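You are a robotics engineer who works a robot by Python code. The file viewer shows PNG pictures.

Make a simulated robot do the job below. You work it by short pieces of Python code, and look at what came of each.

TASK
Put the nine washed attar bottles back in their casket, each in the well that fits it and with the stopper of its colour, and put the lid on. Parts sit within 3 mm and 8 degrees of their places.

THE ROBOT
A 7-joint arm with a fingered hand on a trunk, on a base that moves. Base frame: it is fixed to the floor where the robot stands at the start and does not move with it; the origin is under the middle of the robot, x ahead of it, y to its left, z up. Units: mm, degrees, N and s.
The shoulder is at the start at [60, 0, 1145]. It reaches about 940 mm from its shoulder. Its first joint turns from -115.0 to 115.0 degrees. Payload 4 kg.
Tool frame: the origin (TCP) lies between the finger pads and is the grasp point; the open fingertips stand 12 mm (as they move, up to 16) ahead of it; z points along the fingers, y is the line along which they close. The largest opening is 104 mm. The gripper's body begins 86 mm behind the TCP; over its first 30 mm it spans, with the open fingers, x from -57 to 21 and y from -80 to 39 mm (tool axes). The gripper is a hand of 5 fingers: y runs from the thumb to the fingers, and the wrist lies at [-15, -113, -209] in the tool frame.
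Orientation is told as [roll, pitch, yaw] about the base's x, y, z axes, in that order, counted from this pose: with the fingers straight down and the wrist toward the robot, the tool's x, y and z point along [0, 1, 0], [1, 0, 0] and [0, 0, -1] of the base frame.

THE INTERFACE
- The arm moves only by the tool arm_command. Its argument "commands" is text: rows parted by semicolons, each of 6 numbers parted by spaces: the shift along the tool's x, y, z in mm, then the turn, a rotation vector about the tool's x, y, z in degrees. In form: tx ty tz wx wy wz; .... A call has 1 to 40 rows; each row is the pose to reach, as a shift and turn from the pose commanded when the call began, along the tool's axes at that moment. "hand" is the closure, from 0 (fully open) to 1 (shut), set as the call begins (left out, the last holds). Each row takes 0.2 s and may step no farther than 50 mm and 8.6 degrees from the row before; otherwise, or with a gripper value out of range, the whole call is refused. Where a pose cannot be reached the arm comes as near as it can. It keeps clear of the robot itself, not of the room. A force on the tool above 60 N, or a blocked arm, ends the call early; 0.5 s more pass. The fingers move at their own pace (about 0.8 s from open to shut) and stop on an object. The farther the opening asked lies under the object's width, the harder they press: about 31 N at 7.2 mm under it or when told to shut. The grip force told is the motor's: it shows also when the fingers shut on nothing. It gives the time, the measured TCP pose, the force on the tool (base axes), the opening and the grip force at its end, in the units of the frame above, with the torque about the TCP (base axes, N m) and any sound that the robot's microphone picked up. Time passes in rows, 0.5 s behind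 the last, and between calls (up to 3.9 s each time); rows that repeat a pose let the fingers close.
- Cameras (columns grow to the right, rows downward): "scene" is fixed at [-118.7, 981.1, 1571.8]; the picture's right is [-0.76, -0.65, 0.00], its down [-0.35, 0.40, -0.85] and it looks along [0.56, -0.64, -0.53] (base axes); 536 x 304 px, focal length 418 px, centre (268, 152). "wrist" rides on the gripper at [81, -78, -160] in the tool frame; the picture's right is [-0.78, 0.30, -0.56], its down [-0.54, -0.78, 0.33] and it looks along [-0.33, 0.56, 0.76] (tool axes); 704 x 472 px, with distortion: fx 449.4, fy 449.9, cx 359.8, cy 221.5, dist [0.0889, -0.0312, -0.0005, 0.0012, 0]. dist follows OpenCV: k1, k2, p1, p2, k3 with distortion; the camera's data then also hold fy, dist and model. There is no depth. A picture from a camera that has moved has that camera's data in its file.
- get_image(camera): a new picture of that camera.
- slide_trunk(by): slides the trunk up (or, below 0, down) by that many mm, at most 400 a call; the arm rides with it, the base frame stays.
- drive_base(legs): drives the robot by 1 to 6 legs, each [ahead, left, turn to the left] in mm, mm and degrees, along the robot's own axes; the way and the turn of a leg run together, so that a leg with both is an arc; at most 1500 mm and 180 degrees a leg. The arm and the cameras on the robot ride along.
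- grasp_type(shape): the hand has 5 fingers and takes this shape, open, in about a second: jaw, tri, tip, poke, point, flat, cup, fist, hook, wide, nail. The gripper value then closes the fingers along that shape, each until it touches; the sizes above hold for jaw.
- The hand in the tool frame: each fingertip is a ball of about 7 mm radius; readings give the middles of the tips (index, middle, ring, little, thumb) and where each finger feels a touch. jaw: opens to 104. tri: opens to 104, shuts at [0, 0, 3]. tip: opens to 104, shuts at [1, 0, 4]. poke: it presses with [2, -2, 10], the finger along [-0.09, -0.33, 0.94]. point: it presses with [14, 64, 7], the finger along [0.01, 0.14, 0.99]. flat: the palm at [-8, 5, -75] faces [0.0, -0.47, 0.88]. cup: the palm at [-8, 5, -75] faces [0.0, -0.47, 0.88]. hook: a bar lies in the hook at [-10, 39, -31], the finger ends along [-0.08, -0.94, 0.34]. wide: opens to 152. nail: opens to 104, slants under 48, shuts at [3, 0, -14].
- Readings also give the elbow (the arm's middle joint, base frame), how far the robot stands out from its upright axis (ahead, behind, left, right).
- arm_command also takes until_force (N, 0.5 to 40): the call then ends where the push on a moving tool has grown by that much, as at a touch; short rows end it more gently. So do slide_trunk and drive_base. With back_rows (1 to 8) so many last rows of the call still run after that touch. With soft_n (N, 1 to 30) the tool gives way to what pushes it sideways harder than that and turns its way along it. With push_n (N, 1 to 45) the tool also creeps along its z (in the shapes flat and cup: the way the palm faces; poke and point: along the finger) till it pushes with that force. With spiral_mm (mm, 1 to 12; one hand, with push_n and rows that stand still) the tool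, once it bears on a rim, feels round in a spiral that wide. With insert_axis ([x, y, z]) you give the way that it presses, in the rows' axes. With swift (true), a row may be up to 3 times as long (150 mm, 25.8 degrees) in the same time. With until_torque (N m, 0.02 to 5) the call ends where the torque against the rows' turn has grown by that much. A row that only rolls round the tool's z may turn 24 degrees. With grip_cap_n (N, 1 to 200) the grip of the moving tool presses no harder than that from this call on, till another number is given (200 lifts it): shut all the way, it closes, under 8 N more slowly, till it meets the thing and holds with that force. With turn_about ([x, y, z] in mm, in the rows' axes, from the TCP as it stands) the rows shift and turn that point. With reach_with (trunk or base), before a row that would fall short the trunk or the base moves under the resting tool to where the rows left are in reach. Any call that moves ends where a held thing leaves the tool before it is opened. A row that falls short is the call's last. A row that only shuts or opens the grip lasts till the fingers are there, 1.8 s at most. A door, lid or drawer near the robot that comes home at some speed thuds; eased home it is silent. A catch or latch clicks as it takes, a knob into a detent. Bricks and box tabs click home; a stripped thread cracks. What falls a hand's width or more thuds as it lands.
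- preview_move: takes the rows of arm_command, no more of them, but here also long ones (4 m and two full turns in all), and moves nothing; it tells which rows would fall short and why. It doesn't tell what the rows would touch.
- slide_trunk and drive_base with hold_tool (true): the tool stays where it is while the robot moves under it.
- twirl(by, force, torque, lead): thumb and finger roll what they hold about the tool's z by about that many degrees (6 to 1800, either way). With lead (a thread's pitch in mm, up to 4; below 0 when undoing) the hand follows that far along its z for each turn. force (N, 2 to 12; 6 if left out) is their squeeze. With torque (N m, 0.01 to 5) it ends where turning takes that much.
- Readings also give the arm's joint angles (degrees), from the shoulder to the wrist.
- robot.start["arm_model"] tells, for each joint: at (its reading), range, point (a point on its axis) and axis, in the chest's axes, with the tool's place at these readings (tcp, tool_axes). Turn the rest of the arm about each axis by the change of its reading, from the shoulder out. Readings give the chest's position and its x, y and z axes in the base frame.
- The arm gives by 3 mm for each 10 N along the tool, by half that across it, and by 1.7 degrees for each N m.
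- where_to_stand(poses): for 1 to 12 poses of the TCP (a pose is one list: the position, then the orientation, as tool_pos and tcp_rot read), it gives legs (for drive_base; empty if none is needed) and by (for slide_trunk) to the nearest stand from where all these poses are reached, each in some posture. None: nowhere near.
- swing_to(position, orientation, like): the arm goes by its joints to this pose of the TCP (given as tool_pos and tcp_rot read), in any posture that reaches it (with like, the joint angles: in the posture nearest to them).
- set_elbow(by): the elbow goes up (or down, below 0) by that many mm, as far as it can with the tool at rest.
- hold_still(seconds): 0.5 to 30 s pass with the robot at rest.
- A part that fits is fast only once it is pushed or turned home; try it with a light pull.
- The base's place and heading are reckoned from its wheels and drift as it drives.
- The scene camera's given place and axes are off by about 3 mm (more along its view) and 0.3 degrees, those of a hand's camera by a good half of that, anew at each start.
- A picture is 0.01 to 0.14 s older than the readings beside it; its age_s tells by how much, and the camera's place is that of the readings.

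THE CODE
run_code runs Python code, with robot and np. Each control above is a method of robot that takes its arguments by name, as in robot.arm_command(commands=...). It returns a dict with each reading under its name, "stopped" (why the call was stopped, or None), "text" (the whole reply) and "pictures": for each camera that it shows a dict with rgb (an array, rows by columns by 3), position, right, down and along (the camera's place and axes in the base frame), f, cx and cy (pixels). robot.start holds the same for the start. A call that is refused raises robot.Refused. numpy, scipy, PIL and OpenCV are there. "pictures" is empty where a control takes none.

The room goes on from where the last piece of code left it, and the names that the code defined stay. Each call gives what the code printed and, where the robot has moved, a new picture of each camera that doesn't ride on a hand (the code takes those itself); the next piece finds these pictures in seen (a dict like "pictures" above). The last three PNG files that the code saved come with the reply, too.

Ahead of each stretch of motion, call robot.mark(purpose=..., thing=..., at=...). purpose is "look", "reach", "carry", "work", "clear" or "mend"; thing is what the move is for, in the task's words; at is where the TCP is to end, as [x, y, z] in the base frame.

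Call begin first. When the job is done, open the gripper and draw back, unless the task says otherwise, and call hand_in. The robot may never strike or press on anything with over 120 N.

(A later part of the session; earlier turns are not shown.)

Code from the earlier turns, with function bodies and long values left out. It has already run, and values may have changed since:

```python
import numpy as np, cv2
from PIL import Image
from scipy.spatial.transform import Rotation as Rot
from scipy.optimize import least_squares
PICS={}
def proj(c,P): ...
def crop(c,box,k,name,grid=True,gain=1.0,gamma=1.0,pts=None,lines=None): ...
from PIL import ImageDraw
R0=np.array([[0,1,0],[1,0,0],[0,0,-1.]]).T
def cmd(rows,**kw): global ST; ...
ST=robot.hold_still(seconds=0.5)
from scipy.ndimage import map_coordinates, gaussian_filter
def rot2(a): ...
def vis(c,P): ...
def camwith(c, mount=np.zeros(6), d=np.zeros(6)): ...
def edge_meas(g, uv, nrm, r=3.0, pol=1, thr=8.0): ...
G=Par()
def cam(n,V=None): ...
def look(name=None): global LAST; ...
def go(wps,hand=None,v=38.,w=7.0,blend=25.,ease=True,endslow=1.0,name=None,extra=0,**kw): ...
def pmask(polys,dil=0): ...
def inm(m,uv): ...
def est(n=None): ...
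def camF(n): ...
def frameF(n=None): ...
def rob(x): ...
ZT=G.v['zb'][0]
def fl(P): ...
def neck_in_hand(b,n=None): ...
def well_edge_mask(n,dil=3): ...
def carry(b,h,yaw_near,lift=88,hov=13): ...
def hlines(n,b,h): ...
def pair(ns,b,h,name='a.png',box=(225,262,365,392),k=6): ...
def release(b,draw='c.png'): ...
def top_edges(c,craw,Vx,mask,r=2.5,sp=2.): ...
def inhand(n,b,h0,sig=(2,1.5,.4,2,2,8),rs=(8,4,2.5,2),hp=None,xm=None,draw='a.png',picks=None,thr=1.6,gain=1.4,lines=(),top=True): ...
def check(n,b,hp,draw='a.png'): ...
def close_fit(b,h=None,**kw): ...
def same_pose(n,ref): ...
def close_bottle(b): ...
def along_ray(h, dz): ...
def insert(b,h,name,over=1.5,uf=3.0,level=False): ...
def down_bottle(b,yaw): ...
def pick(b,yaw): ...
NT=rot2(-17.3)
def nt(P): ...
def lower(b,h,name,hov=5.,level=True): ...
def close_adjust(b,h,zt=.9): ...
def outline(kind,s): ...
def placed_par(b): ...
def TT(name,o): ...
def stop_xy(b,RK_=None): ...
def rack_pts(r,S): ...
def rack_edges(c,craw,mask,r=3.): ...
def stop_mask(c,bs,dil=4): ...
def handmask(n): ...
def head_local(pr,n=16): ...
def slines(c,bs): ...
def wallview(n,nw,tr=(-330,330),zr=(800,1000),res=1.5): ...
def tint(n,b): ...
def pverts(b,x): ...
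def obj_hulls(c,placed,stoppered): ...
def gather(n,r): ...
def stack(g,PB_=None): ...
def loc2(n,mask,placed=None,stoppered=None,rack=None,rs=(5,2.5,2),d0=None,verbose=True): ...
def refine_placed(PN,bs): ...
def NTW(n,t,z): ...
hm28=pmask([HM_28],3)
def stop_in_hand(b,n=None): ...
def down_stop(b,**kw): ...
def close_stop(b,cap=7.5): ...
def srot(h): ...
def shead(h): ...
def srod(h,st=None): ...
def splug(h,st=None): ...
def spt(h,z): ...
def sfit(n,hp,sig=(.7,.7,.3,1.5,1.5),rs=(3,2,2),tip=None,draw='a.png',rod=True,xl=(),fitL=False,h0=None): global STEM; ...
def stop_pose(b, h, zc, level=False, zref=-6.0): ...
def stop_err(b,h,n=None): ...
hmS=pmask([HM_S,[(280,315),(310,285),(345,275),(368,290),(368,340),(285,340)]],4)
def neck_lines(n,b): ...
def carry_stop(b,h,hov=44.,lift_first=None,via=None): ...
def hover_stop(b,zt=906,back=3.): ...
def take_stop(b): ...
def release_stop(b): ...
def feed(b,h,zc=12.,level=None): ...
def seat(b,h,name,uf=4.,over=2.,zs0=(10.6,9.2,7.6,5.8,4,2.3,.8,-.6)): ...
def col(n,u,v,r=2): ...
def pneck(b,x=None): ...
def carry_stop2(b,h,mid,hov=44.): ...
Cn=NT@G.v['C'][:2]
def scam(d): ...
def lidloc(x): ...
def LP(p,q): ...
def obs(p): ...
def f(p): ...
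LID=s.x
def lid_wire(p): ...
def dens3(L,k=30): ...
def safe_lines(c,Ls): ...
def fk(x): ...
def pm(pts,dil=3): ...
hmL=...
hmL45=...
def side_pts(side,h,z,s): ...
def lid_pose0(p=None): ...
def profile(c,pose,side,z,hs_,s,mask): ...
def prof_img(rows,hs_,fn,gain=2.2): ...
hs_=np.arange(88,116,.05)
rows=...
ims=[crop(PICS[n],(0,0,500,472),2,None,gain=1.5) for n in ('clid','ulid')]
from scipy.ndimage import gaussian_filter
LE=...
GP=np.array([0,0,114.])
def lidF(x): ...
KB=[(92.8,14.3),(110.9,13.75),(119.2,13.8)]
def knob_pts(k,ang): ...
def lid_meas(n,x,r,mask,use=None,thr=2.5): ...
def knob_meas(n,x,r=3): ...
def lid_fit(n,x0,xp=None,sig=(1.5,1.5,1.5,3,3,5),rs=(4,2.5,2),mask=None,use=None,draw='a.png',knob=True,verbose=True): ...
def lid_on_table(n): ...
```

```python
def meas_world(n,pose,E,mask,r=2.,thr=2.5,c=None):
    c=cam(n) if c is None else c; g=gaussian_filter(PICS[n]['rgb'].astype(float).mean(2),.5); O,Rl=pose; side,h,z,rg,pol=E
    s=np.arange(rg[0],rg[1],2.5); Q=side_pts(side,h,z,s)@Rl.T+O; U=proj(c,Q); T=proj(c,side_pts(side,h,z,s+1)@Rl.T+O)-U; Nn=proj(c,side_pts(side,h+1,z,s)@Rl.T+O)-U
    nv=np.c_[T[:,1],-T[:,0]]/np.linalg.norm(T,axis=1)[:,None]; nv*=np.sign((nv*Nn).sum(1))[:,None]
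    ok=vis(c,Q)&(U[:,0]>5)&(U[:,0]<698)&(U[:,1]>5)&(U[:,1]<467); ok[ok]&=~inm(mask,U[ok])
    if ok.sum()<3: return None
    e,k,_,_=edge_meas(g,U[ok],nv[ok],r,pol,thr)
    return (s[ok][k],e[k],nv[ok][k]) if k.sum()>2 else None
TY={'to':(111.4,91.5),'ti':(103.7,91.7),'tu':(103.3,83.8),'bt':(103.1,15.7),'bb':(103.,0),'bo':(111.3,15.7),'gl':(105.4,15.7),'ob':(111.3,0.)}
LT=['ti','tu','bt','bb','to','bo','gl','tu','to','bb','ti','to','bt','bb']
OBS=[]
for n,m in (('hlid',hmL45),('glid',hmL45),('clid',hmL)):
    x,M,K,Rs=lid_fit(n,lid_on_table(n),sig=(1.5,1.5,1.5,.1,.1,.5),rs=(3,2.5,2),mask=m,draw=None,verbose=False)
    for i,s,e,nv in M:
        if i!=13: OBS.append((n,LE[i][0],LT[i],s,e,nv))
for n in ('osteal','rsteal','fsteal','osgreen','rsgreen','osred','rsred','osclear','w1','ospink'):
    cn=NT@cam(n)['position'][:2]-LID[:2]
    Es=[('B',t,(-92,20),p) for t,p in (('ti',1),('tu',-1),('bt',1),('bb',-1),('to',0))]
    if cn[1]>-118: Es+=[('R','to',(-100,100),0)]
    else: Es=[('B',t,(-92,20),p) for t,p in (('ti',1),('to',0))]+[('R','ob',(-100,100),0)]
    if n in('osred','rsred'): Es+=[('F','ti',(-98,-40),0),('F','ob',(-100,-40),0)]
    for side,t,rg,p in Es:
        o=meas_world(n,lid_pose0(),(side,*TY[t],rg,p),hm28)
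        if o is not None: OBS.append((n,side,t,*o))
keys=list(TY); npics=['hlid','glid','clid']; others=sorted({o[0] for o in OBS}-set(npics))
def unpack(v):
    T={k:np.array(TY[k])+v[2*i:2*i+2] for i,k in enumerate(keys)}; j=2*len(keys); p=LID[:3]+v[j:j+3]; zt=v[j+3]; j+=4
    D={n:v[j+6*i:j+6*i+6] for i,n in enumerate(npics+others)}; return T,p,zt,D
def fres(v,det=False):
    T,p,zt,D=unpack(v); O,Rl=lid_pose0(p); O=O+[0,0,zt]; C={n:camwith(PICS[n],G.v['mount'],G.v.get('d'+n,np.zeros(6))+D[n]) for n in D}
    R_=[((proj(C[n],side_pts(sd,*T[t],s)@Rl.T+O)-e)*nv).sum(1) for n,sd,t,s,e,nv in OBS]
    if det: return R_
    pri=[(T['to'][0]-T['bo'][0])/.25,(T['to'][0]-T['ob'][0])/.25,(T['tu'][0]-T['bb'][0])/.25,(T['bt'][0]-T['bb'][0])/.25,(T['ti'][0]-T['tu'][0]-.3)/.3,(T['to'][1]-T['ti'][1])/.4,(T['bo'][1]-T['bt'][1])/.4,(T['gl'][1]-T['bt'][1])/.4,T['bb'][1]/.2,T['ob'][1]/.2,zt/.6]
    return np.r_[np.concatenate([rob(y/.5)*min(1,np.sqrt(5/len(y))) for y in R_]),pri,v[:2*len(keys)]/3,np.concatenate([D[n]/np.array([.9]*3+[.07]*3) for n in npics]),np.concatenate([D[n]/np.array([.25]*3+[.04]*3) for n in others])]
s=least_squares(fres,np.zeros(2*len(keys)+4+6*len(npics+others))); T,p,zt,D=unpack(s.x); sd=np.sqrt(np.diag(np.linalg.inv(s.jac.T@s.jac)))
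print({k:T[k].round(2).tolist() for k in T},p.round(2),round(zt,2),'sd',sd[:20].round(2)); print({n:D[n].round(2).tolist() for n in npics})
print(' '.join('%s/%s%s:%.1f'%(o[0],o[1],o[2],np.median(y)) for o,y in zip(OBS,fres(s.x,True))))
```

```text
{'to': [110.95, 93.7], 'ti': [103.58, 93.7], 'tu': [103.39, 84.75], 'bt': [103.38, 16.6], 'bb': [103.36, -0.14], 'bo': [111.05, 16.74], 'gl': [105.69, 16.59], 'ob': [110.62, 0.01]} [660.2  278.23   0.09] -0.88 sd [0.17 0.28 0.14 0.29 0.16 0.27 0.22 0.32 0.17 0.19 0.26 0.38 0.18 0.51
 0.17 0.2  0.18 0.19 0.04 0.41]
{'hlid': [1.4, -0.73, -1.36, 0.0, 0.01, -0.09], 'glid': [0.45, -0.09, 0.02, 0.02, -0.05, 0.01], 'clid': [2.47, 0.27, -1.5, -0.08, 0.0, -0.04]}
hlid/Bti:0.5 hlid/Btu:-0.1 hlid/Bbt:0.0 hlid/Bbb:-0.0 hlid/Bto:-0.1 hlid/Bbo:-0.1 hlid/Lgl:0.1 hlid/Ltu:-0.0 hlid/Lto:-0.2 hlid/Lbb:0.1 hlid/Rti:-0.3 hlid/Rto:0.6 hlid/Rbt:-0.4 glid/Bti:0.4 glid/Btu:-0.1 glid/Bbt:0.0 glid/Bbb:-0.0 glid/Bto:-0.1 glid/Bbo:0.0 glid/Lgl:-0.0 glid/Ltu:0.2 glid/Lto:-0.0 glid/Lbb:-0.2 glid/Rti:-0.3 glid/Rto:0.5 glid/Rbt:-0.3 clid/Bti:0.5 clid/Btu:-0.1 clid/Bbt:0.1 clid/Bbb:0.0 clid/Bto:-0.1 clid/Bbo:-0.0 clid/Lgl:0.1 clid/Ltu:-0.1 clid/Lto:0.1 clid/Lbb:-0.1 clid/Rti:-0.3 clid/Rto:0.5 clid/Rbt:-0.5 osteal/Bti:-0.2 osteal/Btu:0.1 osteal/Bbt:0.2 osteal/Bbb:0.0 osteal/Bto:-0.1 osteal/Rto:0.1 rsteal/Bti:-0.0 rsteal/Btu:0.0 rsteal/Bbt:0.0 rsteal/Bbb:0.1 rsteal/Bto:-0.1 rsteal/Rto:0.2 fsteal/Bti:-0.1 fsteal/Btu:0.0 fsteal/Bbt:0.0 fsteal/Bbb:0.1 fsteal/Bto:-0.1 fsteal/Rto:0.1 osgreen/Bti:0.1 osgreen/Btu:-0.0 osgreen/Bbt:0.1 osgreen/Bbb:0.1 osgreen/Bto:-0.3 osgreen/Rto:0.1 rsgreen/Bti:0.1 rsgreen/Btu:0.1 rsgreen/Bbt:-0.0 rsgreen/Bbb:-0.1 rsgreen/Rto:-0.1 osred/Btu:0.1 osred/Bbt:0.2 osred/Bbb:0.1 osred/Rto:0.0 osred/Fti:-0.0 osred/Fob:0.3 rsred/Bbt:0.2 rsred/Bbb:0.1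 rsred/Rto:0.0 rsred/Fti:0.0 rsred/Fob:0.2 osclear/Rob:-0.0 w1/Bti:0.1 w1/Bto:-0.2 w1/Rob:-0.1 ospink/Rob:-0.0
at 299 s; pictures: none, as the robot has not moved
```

```python
LID[:3]=p; ZTL=ZT+zt
for n in npics: G.v['d'+n]=D[n].copy()
for i,t in enumerate(LT): LE[i][1],LE[i][2]=T[t]
LE[0][1]-=.35; LE[10][1]+=.25; LE[11][1]-=.4; LE[12][1]+=.45
def lid_on_table(n):
    P,F=frameF(n); O,Rl=lid_pose0(); return np.r_[F.T@(O+[0,0,zt]+Rl@GP-P),np.degrees(Rot.from_matrix(F.T@Rl).as_rotvec())]
xc=lid_on_table('clid'); print(xc.round(2))
KB=[(94.,14.3),(112,13.75),(120.5,13.8)]
for it in range(2):
    O,Rl=lidF(xc); cF=camF('clid')
    for k,a,e,nv in knob_meas('clid',xc):
        y=np.median(((proj(cF,knob_pts(k,a)@Rl.T+O)-e)*nv).sum(1)); KB[k]=(KB[k][0],KB[k][1]-y*.45)
print(KB)
for n,m in (('hlid',hmL45),('glid',hmL45),('clid',hmL)):
    x0=lid_on_table(n); x,*_=lid_fit(n,x0,rs=(2.5,2),mask=m,draw=None); print('   diff',(x-x0).round(2))
# first guess from corner picks
cF=camF('ulid'); H_,Hi_=110.95,103.37
pk=[((225,25.5),(H_,H_,93.7)),((186,131),(Hi_,Hi_,0)),((229,53),(Hi_,Hi_,84.75)),((483,400),None)]
def f0(x):
    O,Rl=lidF(x); return np.r_[np.ravel([proj(cF,Rl@np.array(q)+O)[0]-u for u,q in pk if q]),(x-xc)/np.array([.5,.5,.5,1,1,4])]
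x1=least_squares(f0,xc).x; print(x1.round(2))
xu,*_=lid_fit('ulid',x1,rs=(4,3,2.5,2))
```

```text
[-1.05  0.33 -3.45  0.06  0.03 -0.02]
[(94.0, np.float64(13.980874020154717)), (112, 13.75), (120.5, np.float64(14.926938055597093))]
hlid lid in hand [ -1.38  -1.31 -38.45   0.08   0.03  -0.05] sd [0.19 0.06 0.11 0.04 0.06 0.05] B0:40/-0.0~0.1 B1:38/-0.1~0.0 B2:44/0.1~0.1 B3:42/0.1~0.1 B4:38/-0.1~0.1 B5:35/-0.0~0.1 L6:52/0.1~0.0 L7:35/-0.1~0.1 L8:49/1.6~0.3 L9:42/0.1~0.3 R10:5/-0.1~0.0 R11:6/-0.1~0.0 R12:8/0.1~0.0 R13:4/0.8~0.1 K0:13/0.0~0.0 K2:6/0.2~0.0
   diff [-0.05 -0.01 -0.07  0.01 -0.05  0.  ]
glid lid in hand [-2.31  1.65 -3.4   0.11  0.03 -0.07] sd [0.18 0.06 0.08 0.04 0.06 0.04] B0:41/0.0~0.1 B1:40/-0.0~0.0 B2:37/0.1~0.1 B3:40/0.0~0.0 B4:41/-0.1~0.1 B5:31/0.0~0.1 L6:49/0.1~0.1 L7:32/0.1~0.1 L8:32/-0.0~0.1 L9:33/-0.1~0.2 R10:9/0.1~0.0 R11:10/-0.2~0.1 R12:3/0.1~0.1 R13:1/1.6~0.0 K0:13/-0.1~0.1 K2:6/0.0~0.0
   diff [-0.01 -0.07  0.05  0.06  0.    0.01]
clid lid in hand [-1.    0.36 -3.42  0.06  0.06 -0.06] sd [0.17 0.06 0.07 0.04 0.06 0.04] B0:42/0.1~0.1 B1:39/-0.0~0.1 B2:40/0.1~0.1 B3:43/-0.0~0.1 B4:38/-0.0~0.1 B5:36/-0.0~0.1 L6:51/0.1~0.0 L7:33/-0.0~0.1 L8:33/0.0~0.1 L9:39/-0.0~0.1 R10:11/0.1~0.1 R11:12/-0.1~0.1 R12:5/0.1~0.0 K0:13/-0.0~0.1 K2:6/-0.0~0.1
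   diff [ 0.05  0.03  0.03  0.    0.03 -0.03]
[-1.    0.28 -3.44 -0.29 -0.31 -2.59]
ulid lid in hand [-1.24  0.3  -3.66 -0.39 -0.27 -2.21] sd [0.21 0.06 0.08 0.04 0.07 0.04] B0:41/0.5~0.0 B1:35/-0.2~0.0 B2:41/-0.1~0.1 B3:44/-0.1~0.0 B4:29/0.0~0.1 B5:9/0.2~0.1 L6:52/-0.0~0.1 L7:34/0.2~0.1 L8:40/-0.1~0.1 L9:30/-0.1~0.1 R10:11/-0.1~0.0 R11:12/-0.1~0.1 R12:8/-0.1~0.0 R13:9/0.4~0.0 K0:13/-0.1~0.2 K2:6/0.4~0.2
at 299 s; pictures: a.png
```

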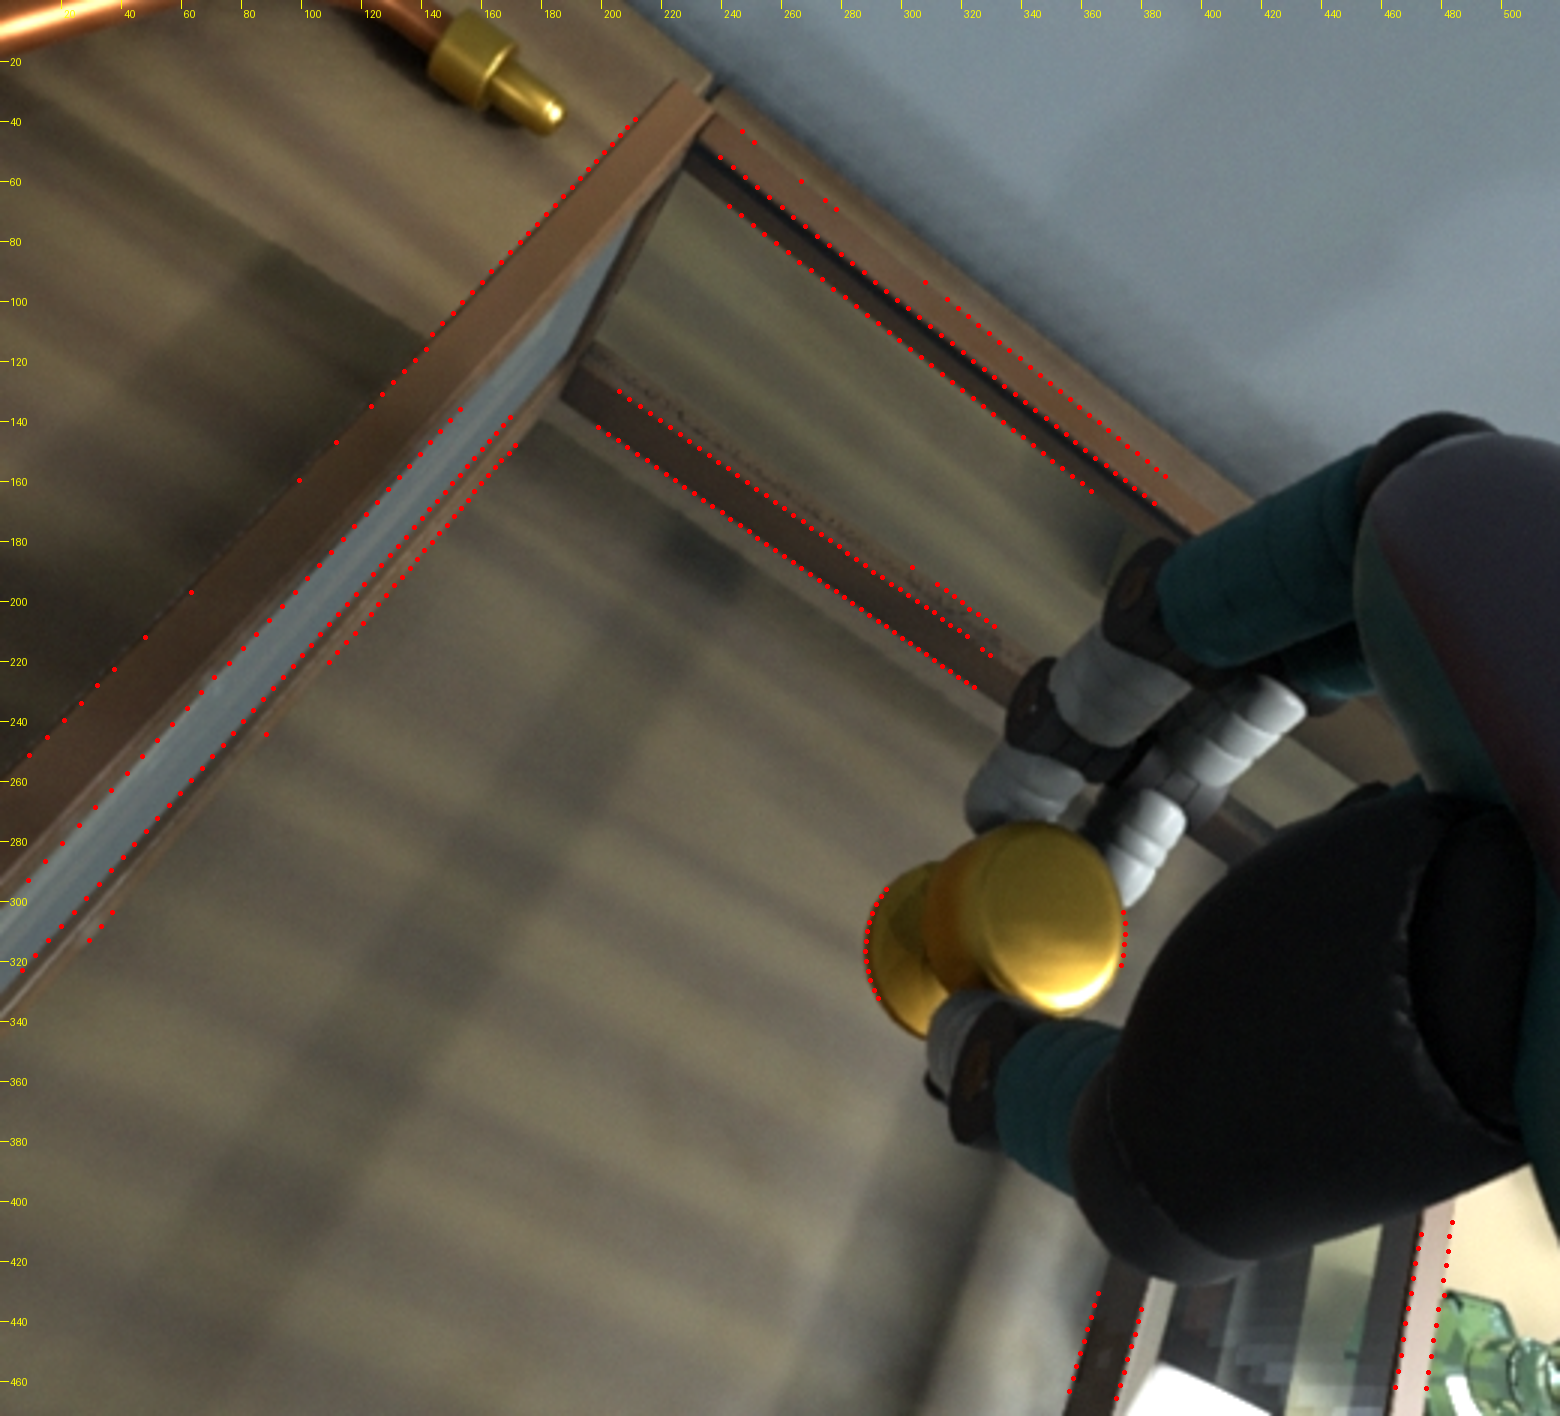

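```python
CC=np.array(G.v['C'][:2]); RZ=Rot.from_euler('z',17.3,degrees=True).as_matrix(); ZI=814.8; ZR=802.2
def lid_target(x,zb,off=(0,0)):
    O,Rl=lidF(x); F=RZ@Rl.T; return np.r_[CC+rot2(17.3)@np.array(off,float),zb]-F@O,F@R0
def lid_err(x,n=None):
    P,F=frameF(n); O,Rl=lidF(x); Ow=P+F@O; Rw=RZ.T@F@Rl; d=RZ.T@(Ow-np.r_[CC,ZR]); rv=np.degrees(Rot.from_matrix(Rw).as_rotvec())
    cs=np.array([Rw@[a*103.4,b_*103.4,0]+d-[a*103.4,b_*103.4,0] for a,b_ in ((1,1),(1,-1),(-1,-1),(-1,1))])
    print('lid bottom centre (n,t,z over rim)',d.round(2),'turn',rv.round(2),'corners BL,BR,FR,FL',cs.round(1).tolist()); return d,rv
lid_err(xu,'ulid')
P,R=est(); Ph,Rh=lid_target(xu,902); Pe,_=lid_target(xu,840)
wps=[(np.r_[P[:2]+(Ph[:2]-P[:2])*.04,Ph[2]],Rh),(Ph,Rh),(Pe,Rh)]
go(wps,v=26,blend=26,endslow=2.2,name='olid')
xo,*_=lid_fit('olid',xu,rs=(4,3,2.5,2)); lid_err(xo)
print(ST.get('heard'),ST['moment'])
```

```text
lid bottom centre (n,t,z over rim) [ -1.78 253.73   0.33] turn [-0.46 -0.26 -2.09] corners BL,BR,FR,FL [[1.9, 249.9, -0.0], [-5.6, 250.0, 1.6], [-5.5, 257.6, 0.7], [2.1, 257.4, -1.0]]
olid rows 20 t 303.1 est [626.  217.8 957.9] [ 0.15  0.11 19.39] err [ 1.5 -2.1  0.2] read [624.8, 217.1, 958.0] F [0.3, -0.9, -4.6] w 16.4 27.9 stop None
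olid lid in hand [-0.68  1.17 -4.18 -0.47  0.34 -1.75] sd [0.2  0.08 0.09 0.05 0.06 0.05] B0:41/0.1~0.1 B1:38/-0.1~0.0 B2:36/0.4~0.1 B3:45/-0.2~0.0 B4:39/-0.0~0.1 B5:44/0.1~0.0 L6:51/-0.1~0.1 L7:31/-0.8~0.1 L8:50/0.5~0.4 L9:55/0.3~0.1 R10:11/-0.3~0.0 R11:12/0.4~0.1 R12:8/-0.1~0.0 R13:7/0.4~0.0 K0:13/0.2~0.2 K2:6/0.2~0.0
lid bottom centre (n,t,z over rim) [ 0.49 -2.23 37.49] turn [-0.33  0.44  0.34] corners BL,BR,FR,FL [[-0.1, -1.6, 36.1], [1.1, -1.6, 37.3], [1.1, -2.8, 38.9], [-0.1, -2.8, 37.7]]
None [0.0, -0.02, -0.02]
at 303 s; pictures: scene, a.png
```

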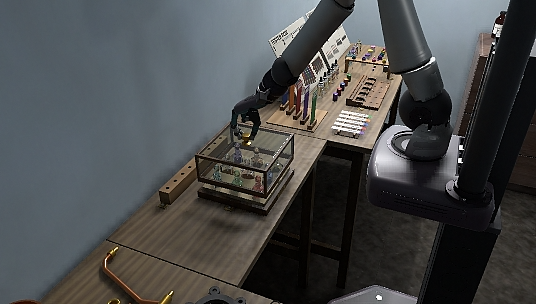

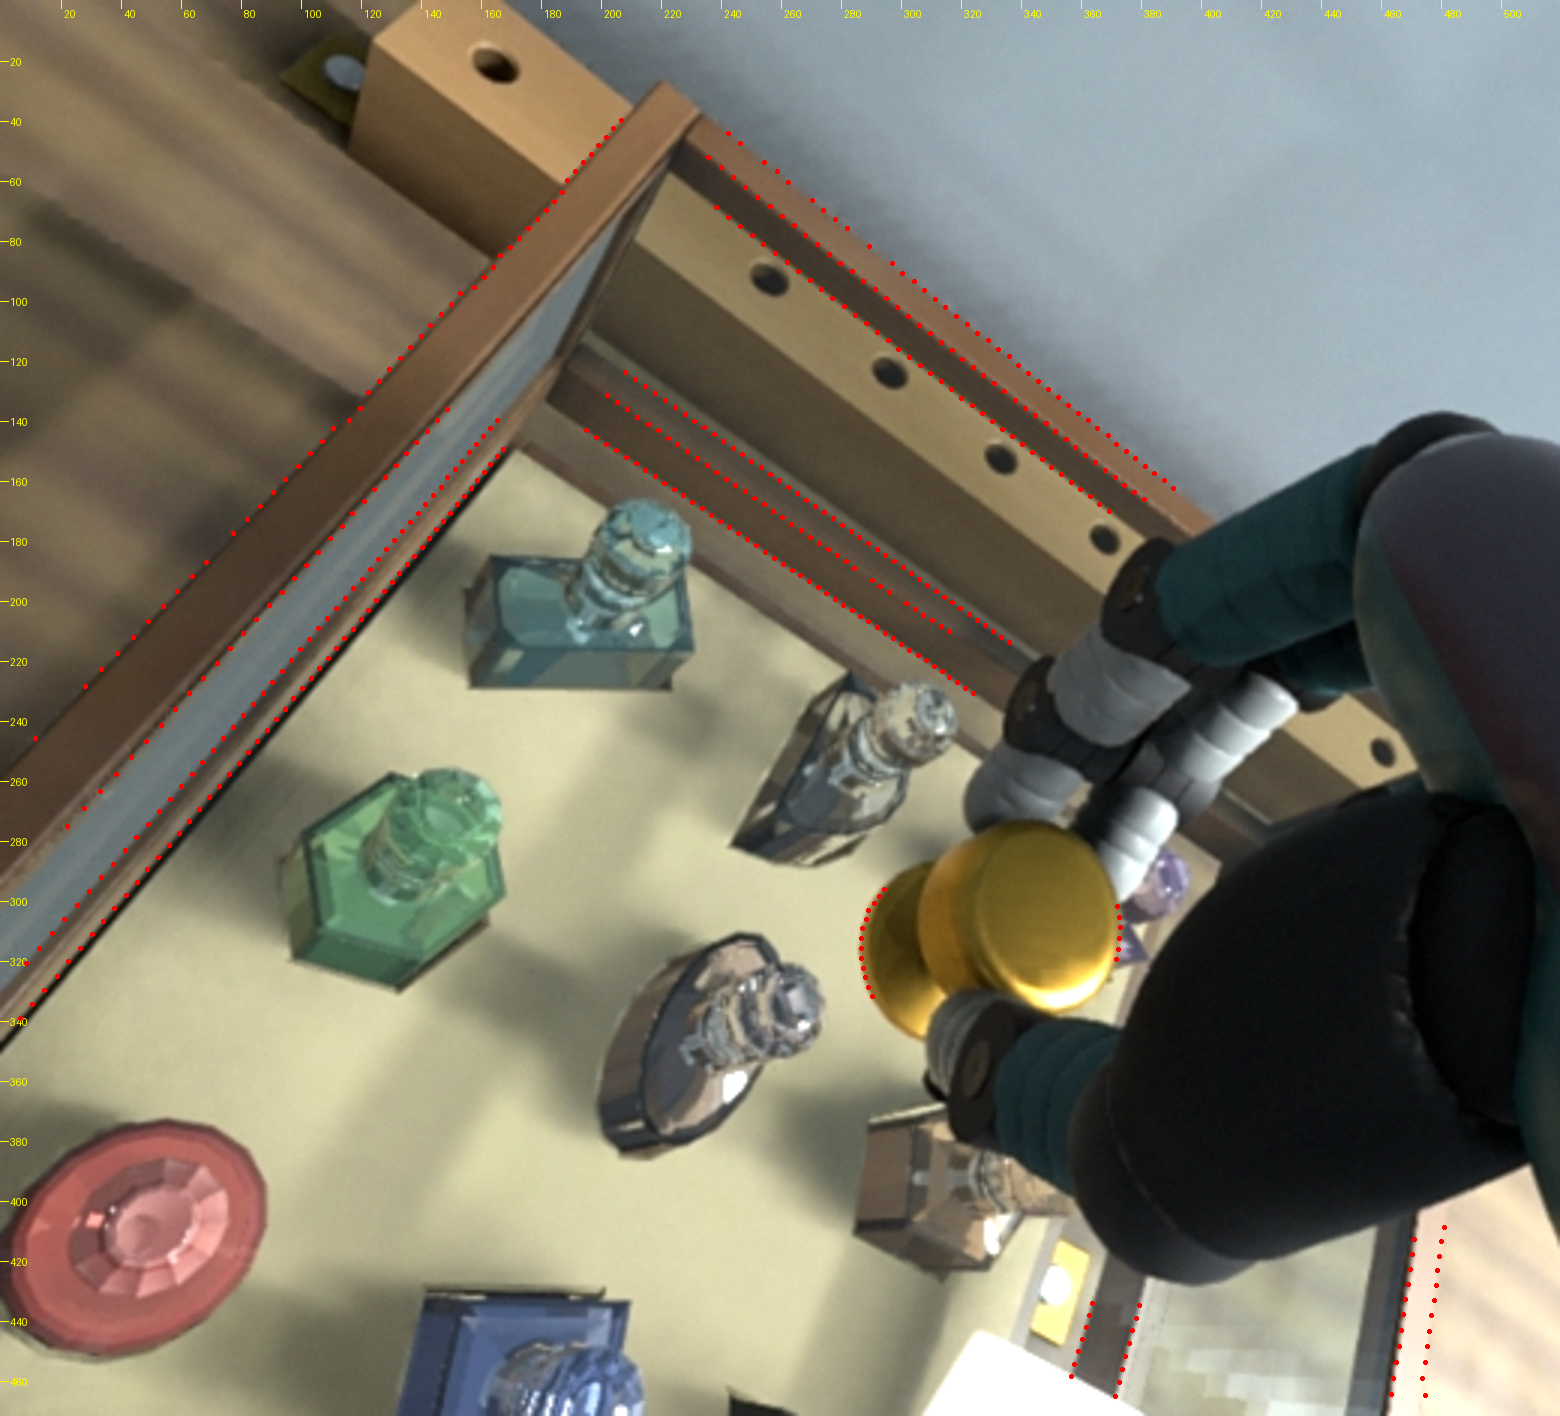

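```python
def lid_mask(n,x,dil=1.5):
    O,Rl=lidF(x); c=camF(n); Hi=103.36
    s=np.linspace(-1,1,40)*Hi
    B=np.r_[side_pts('L',Hi,0,s[s>-70]),side_pts('B',Hi,0,s[::-1]),side_pts('R',Hi,0,s[::-1])]@Rl.T+O
    U=proj(c,B); U=np.r_[U,[[U[-1,0],600],[U[0,0]-50,600]]]
    m=np.zeros((472*4,704*4),np.uint8); cv2.fillPoly(m,[np.round((U+.5)*4).astype(np.int32)],1); m=cv2.erode(m,np.ones((int(dil*8)+1,)*2,np.uint8))[2::4,2::4]
    out=np.maximum(hmL,(1-m)*hmL.max()).astype(hmL.dtype)
    return np.maximum(out,pm([(305,472),(322,440),(385,465),(385,472)],3))
print(hmL.shape,hmL.dtype,hmL.max())
def lid_loc(n,x,draw='a.png'):
    m=lid_mask(n,x); e=loc2(n,m,rs=(4,2.5,2)); c=cam(n); d=lid_err(x,n)
    P,F=frameF(n); O,Rl=lidF(x); insl=dens3(np.array([NTW(Cn[0]+a*102.28,Cn[1]+b_*102.28,ZI) for a,b_ in ((1,1),(1,-1),(-1,-1),(-1,1),(1,1))]))
    bl=(dens3(np.array([(a*103.36,b_*103.36,0) for a,b_ in ((1,1),(1,-1),(-1,-1),(-1,1),(1,1))]))@Rl.T+O)@F.T+P
    if draw: crop(PICS[n],(0,100,440,472),4,draw,gain=1.5,pts=e,lines=safe_lines(c,[insl,bl]))
    return d
lid_loc('olid',xo)
```

```text
(472, 704) uint8 1
olid located [-0.53  0.3  -0.19  0.03  0.   -0.04] n 140 mad 0.27 tcp [625.4 218.  957.6]
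lid bottom centre (n,t,z over rim) [-0.06 -1.79 37.26] turn [-0.31  0.46  0.3 ] corners BL,BR,FR,FL [[-0.6, -1.3, 35.9], [0.5, -1.3, 37.0], [0.5, -2.3, 38.7], [-0.6, -2.3, 37.5]]
at 303 s; pictures: a.png
```

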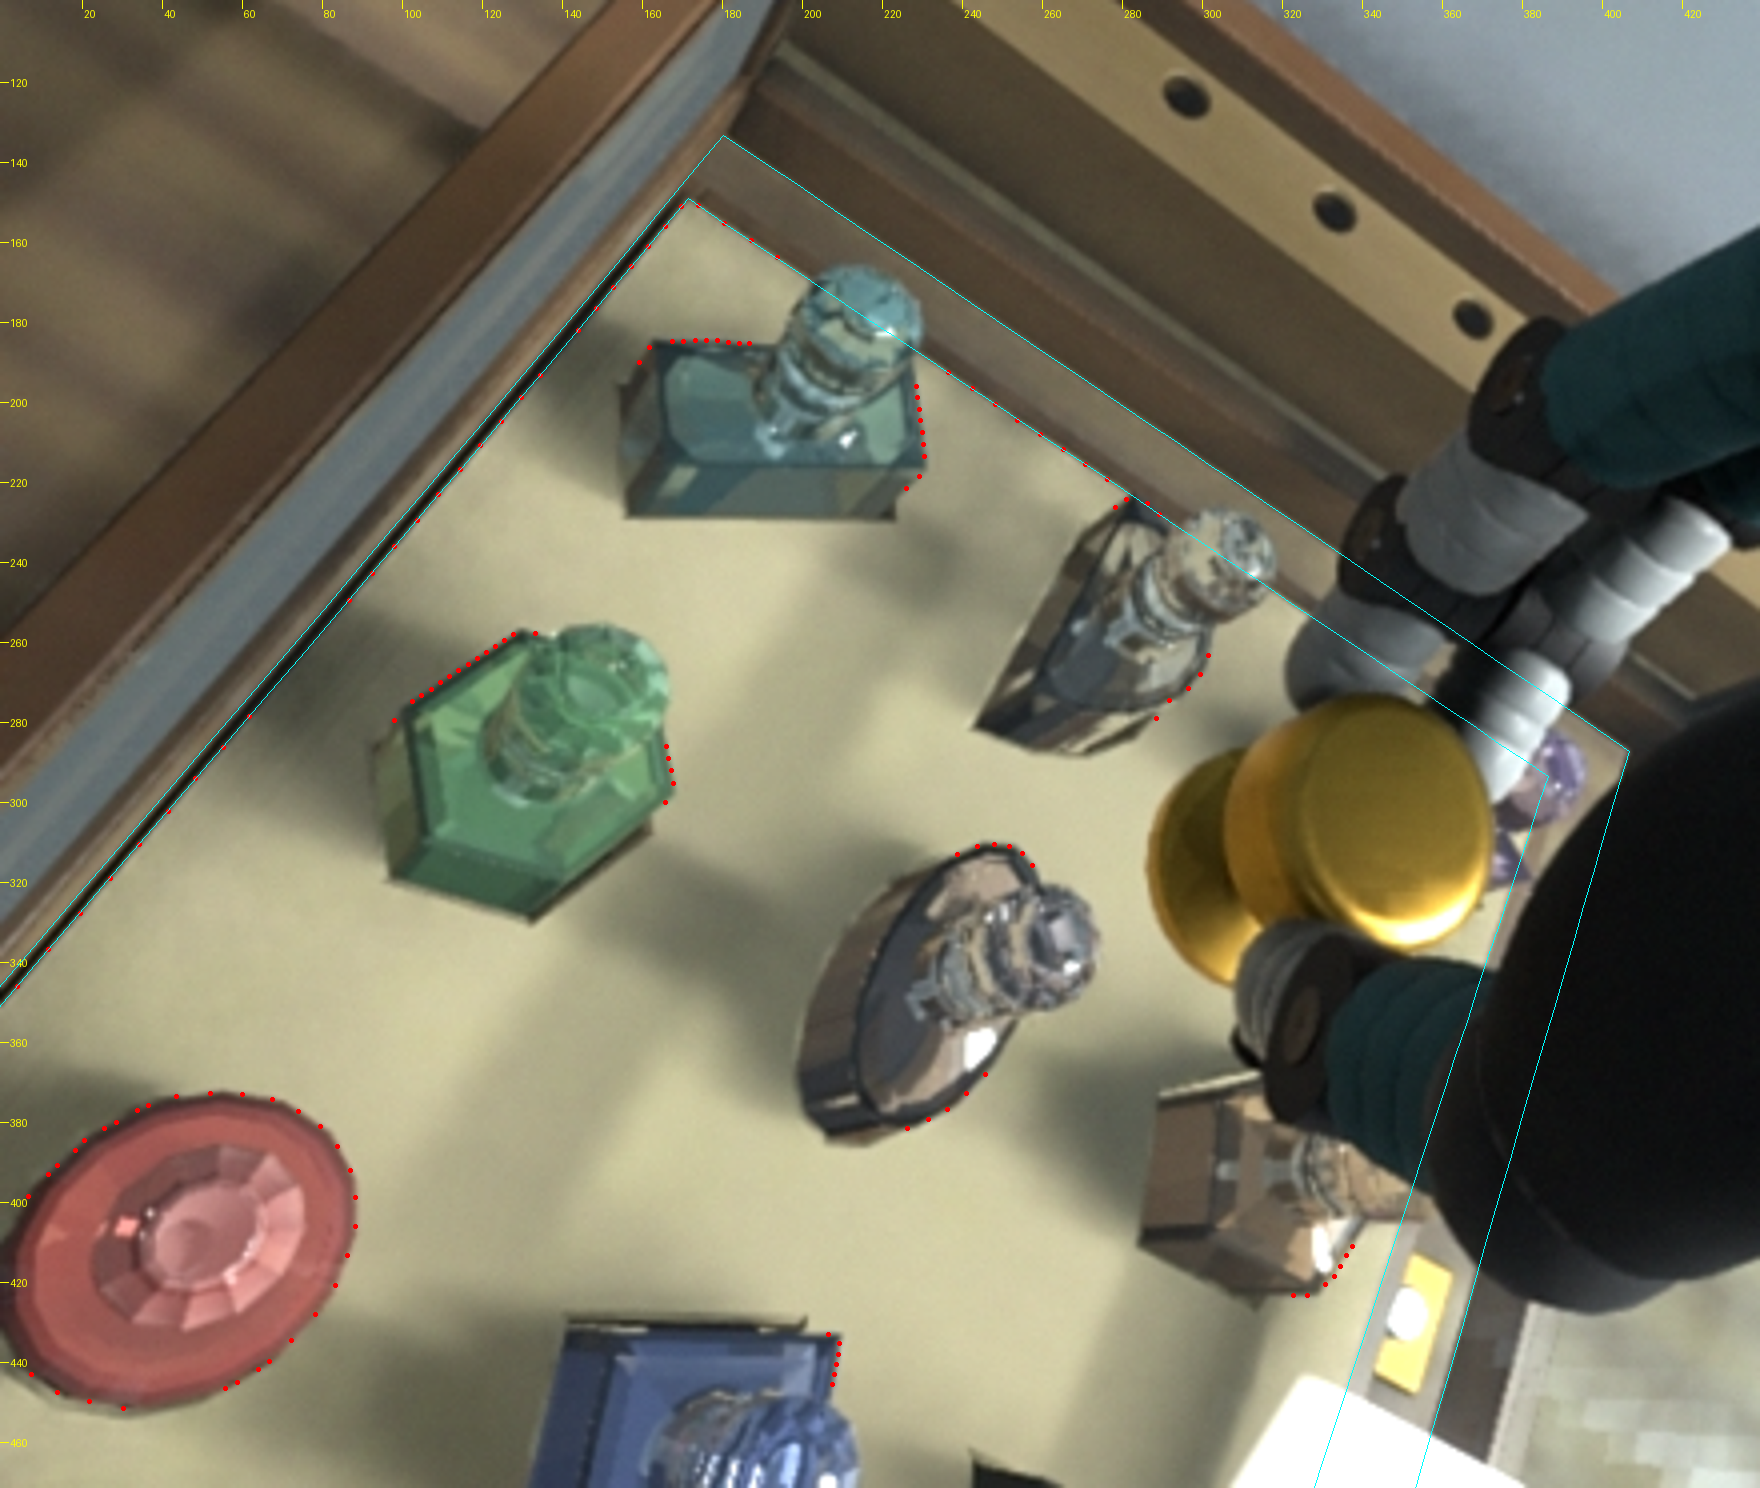

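```python
P1,R1=lid_target(xo,830); P2,R2=lid_target(xo,819)
go([(P1,R1),(P2,R2)],v=6,blend=3,name='flid',until_force=3)
xf,*_=lid_fit('flid',xo,rs=(3,2.5,2),draw='b.png'); lid_loc('flid',xf)
```

```text
flid rows 6 t 305.6 est [624.1 219.3 936.3] [ 0.72 -0.05 19.4 ] err [-0.1  0.4 -0.9] read [624.3, 220.9, 937.2] F [-1.1, -0.5, -3.8] w 16.0 28.3 stop None
flid lid in hand [-0.97  2.1  -4.13  0.2   0.12  1.05] sd [0.2  0.07 0.09 0.04 0.07 0.05] B0:44/0.1~0.1 B1:41/-0.1~0.0 B2:40/-0.1~0.1 B3:22/1.1~0.8 B4:46/-0.1~0.0 B5:25/0.2~0.2 L6:49/-0.0~0.2 L7:32/-0.4~0.1 L8:40/0.6~0.6 L9:53/0.3~0.2 R10:11/-0.1~0.1 R11:11/0.4~0.1 R12:7/-0.0~0.0 K0:13/0.1~0.2 K2:6/-0.1~0.1
flid located [ 0.14  0.76 -0.19  0.02 -0.01 -0.06] n 134 mad 0.43 tcp [624.2 220.  936.1]
lid bottom centre (n,t,z over rim) [-0.19  3.92 15.8 ] turn [0.94 0.07 3.11] corners BL,BR,FR,FL [[-5.9, 9.4, 17.4], [5.3, 9.7, 14.0], [5.6, -1.5, 14.2], [-5.6, -1.9, 17.6]]
at 306 s; pictures: scene, b.png, a.png
```

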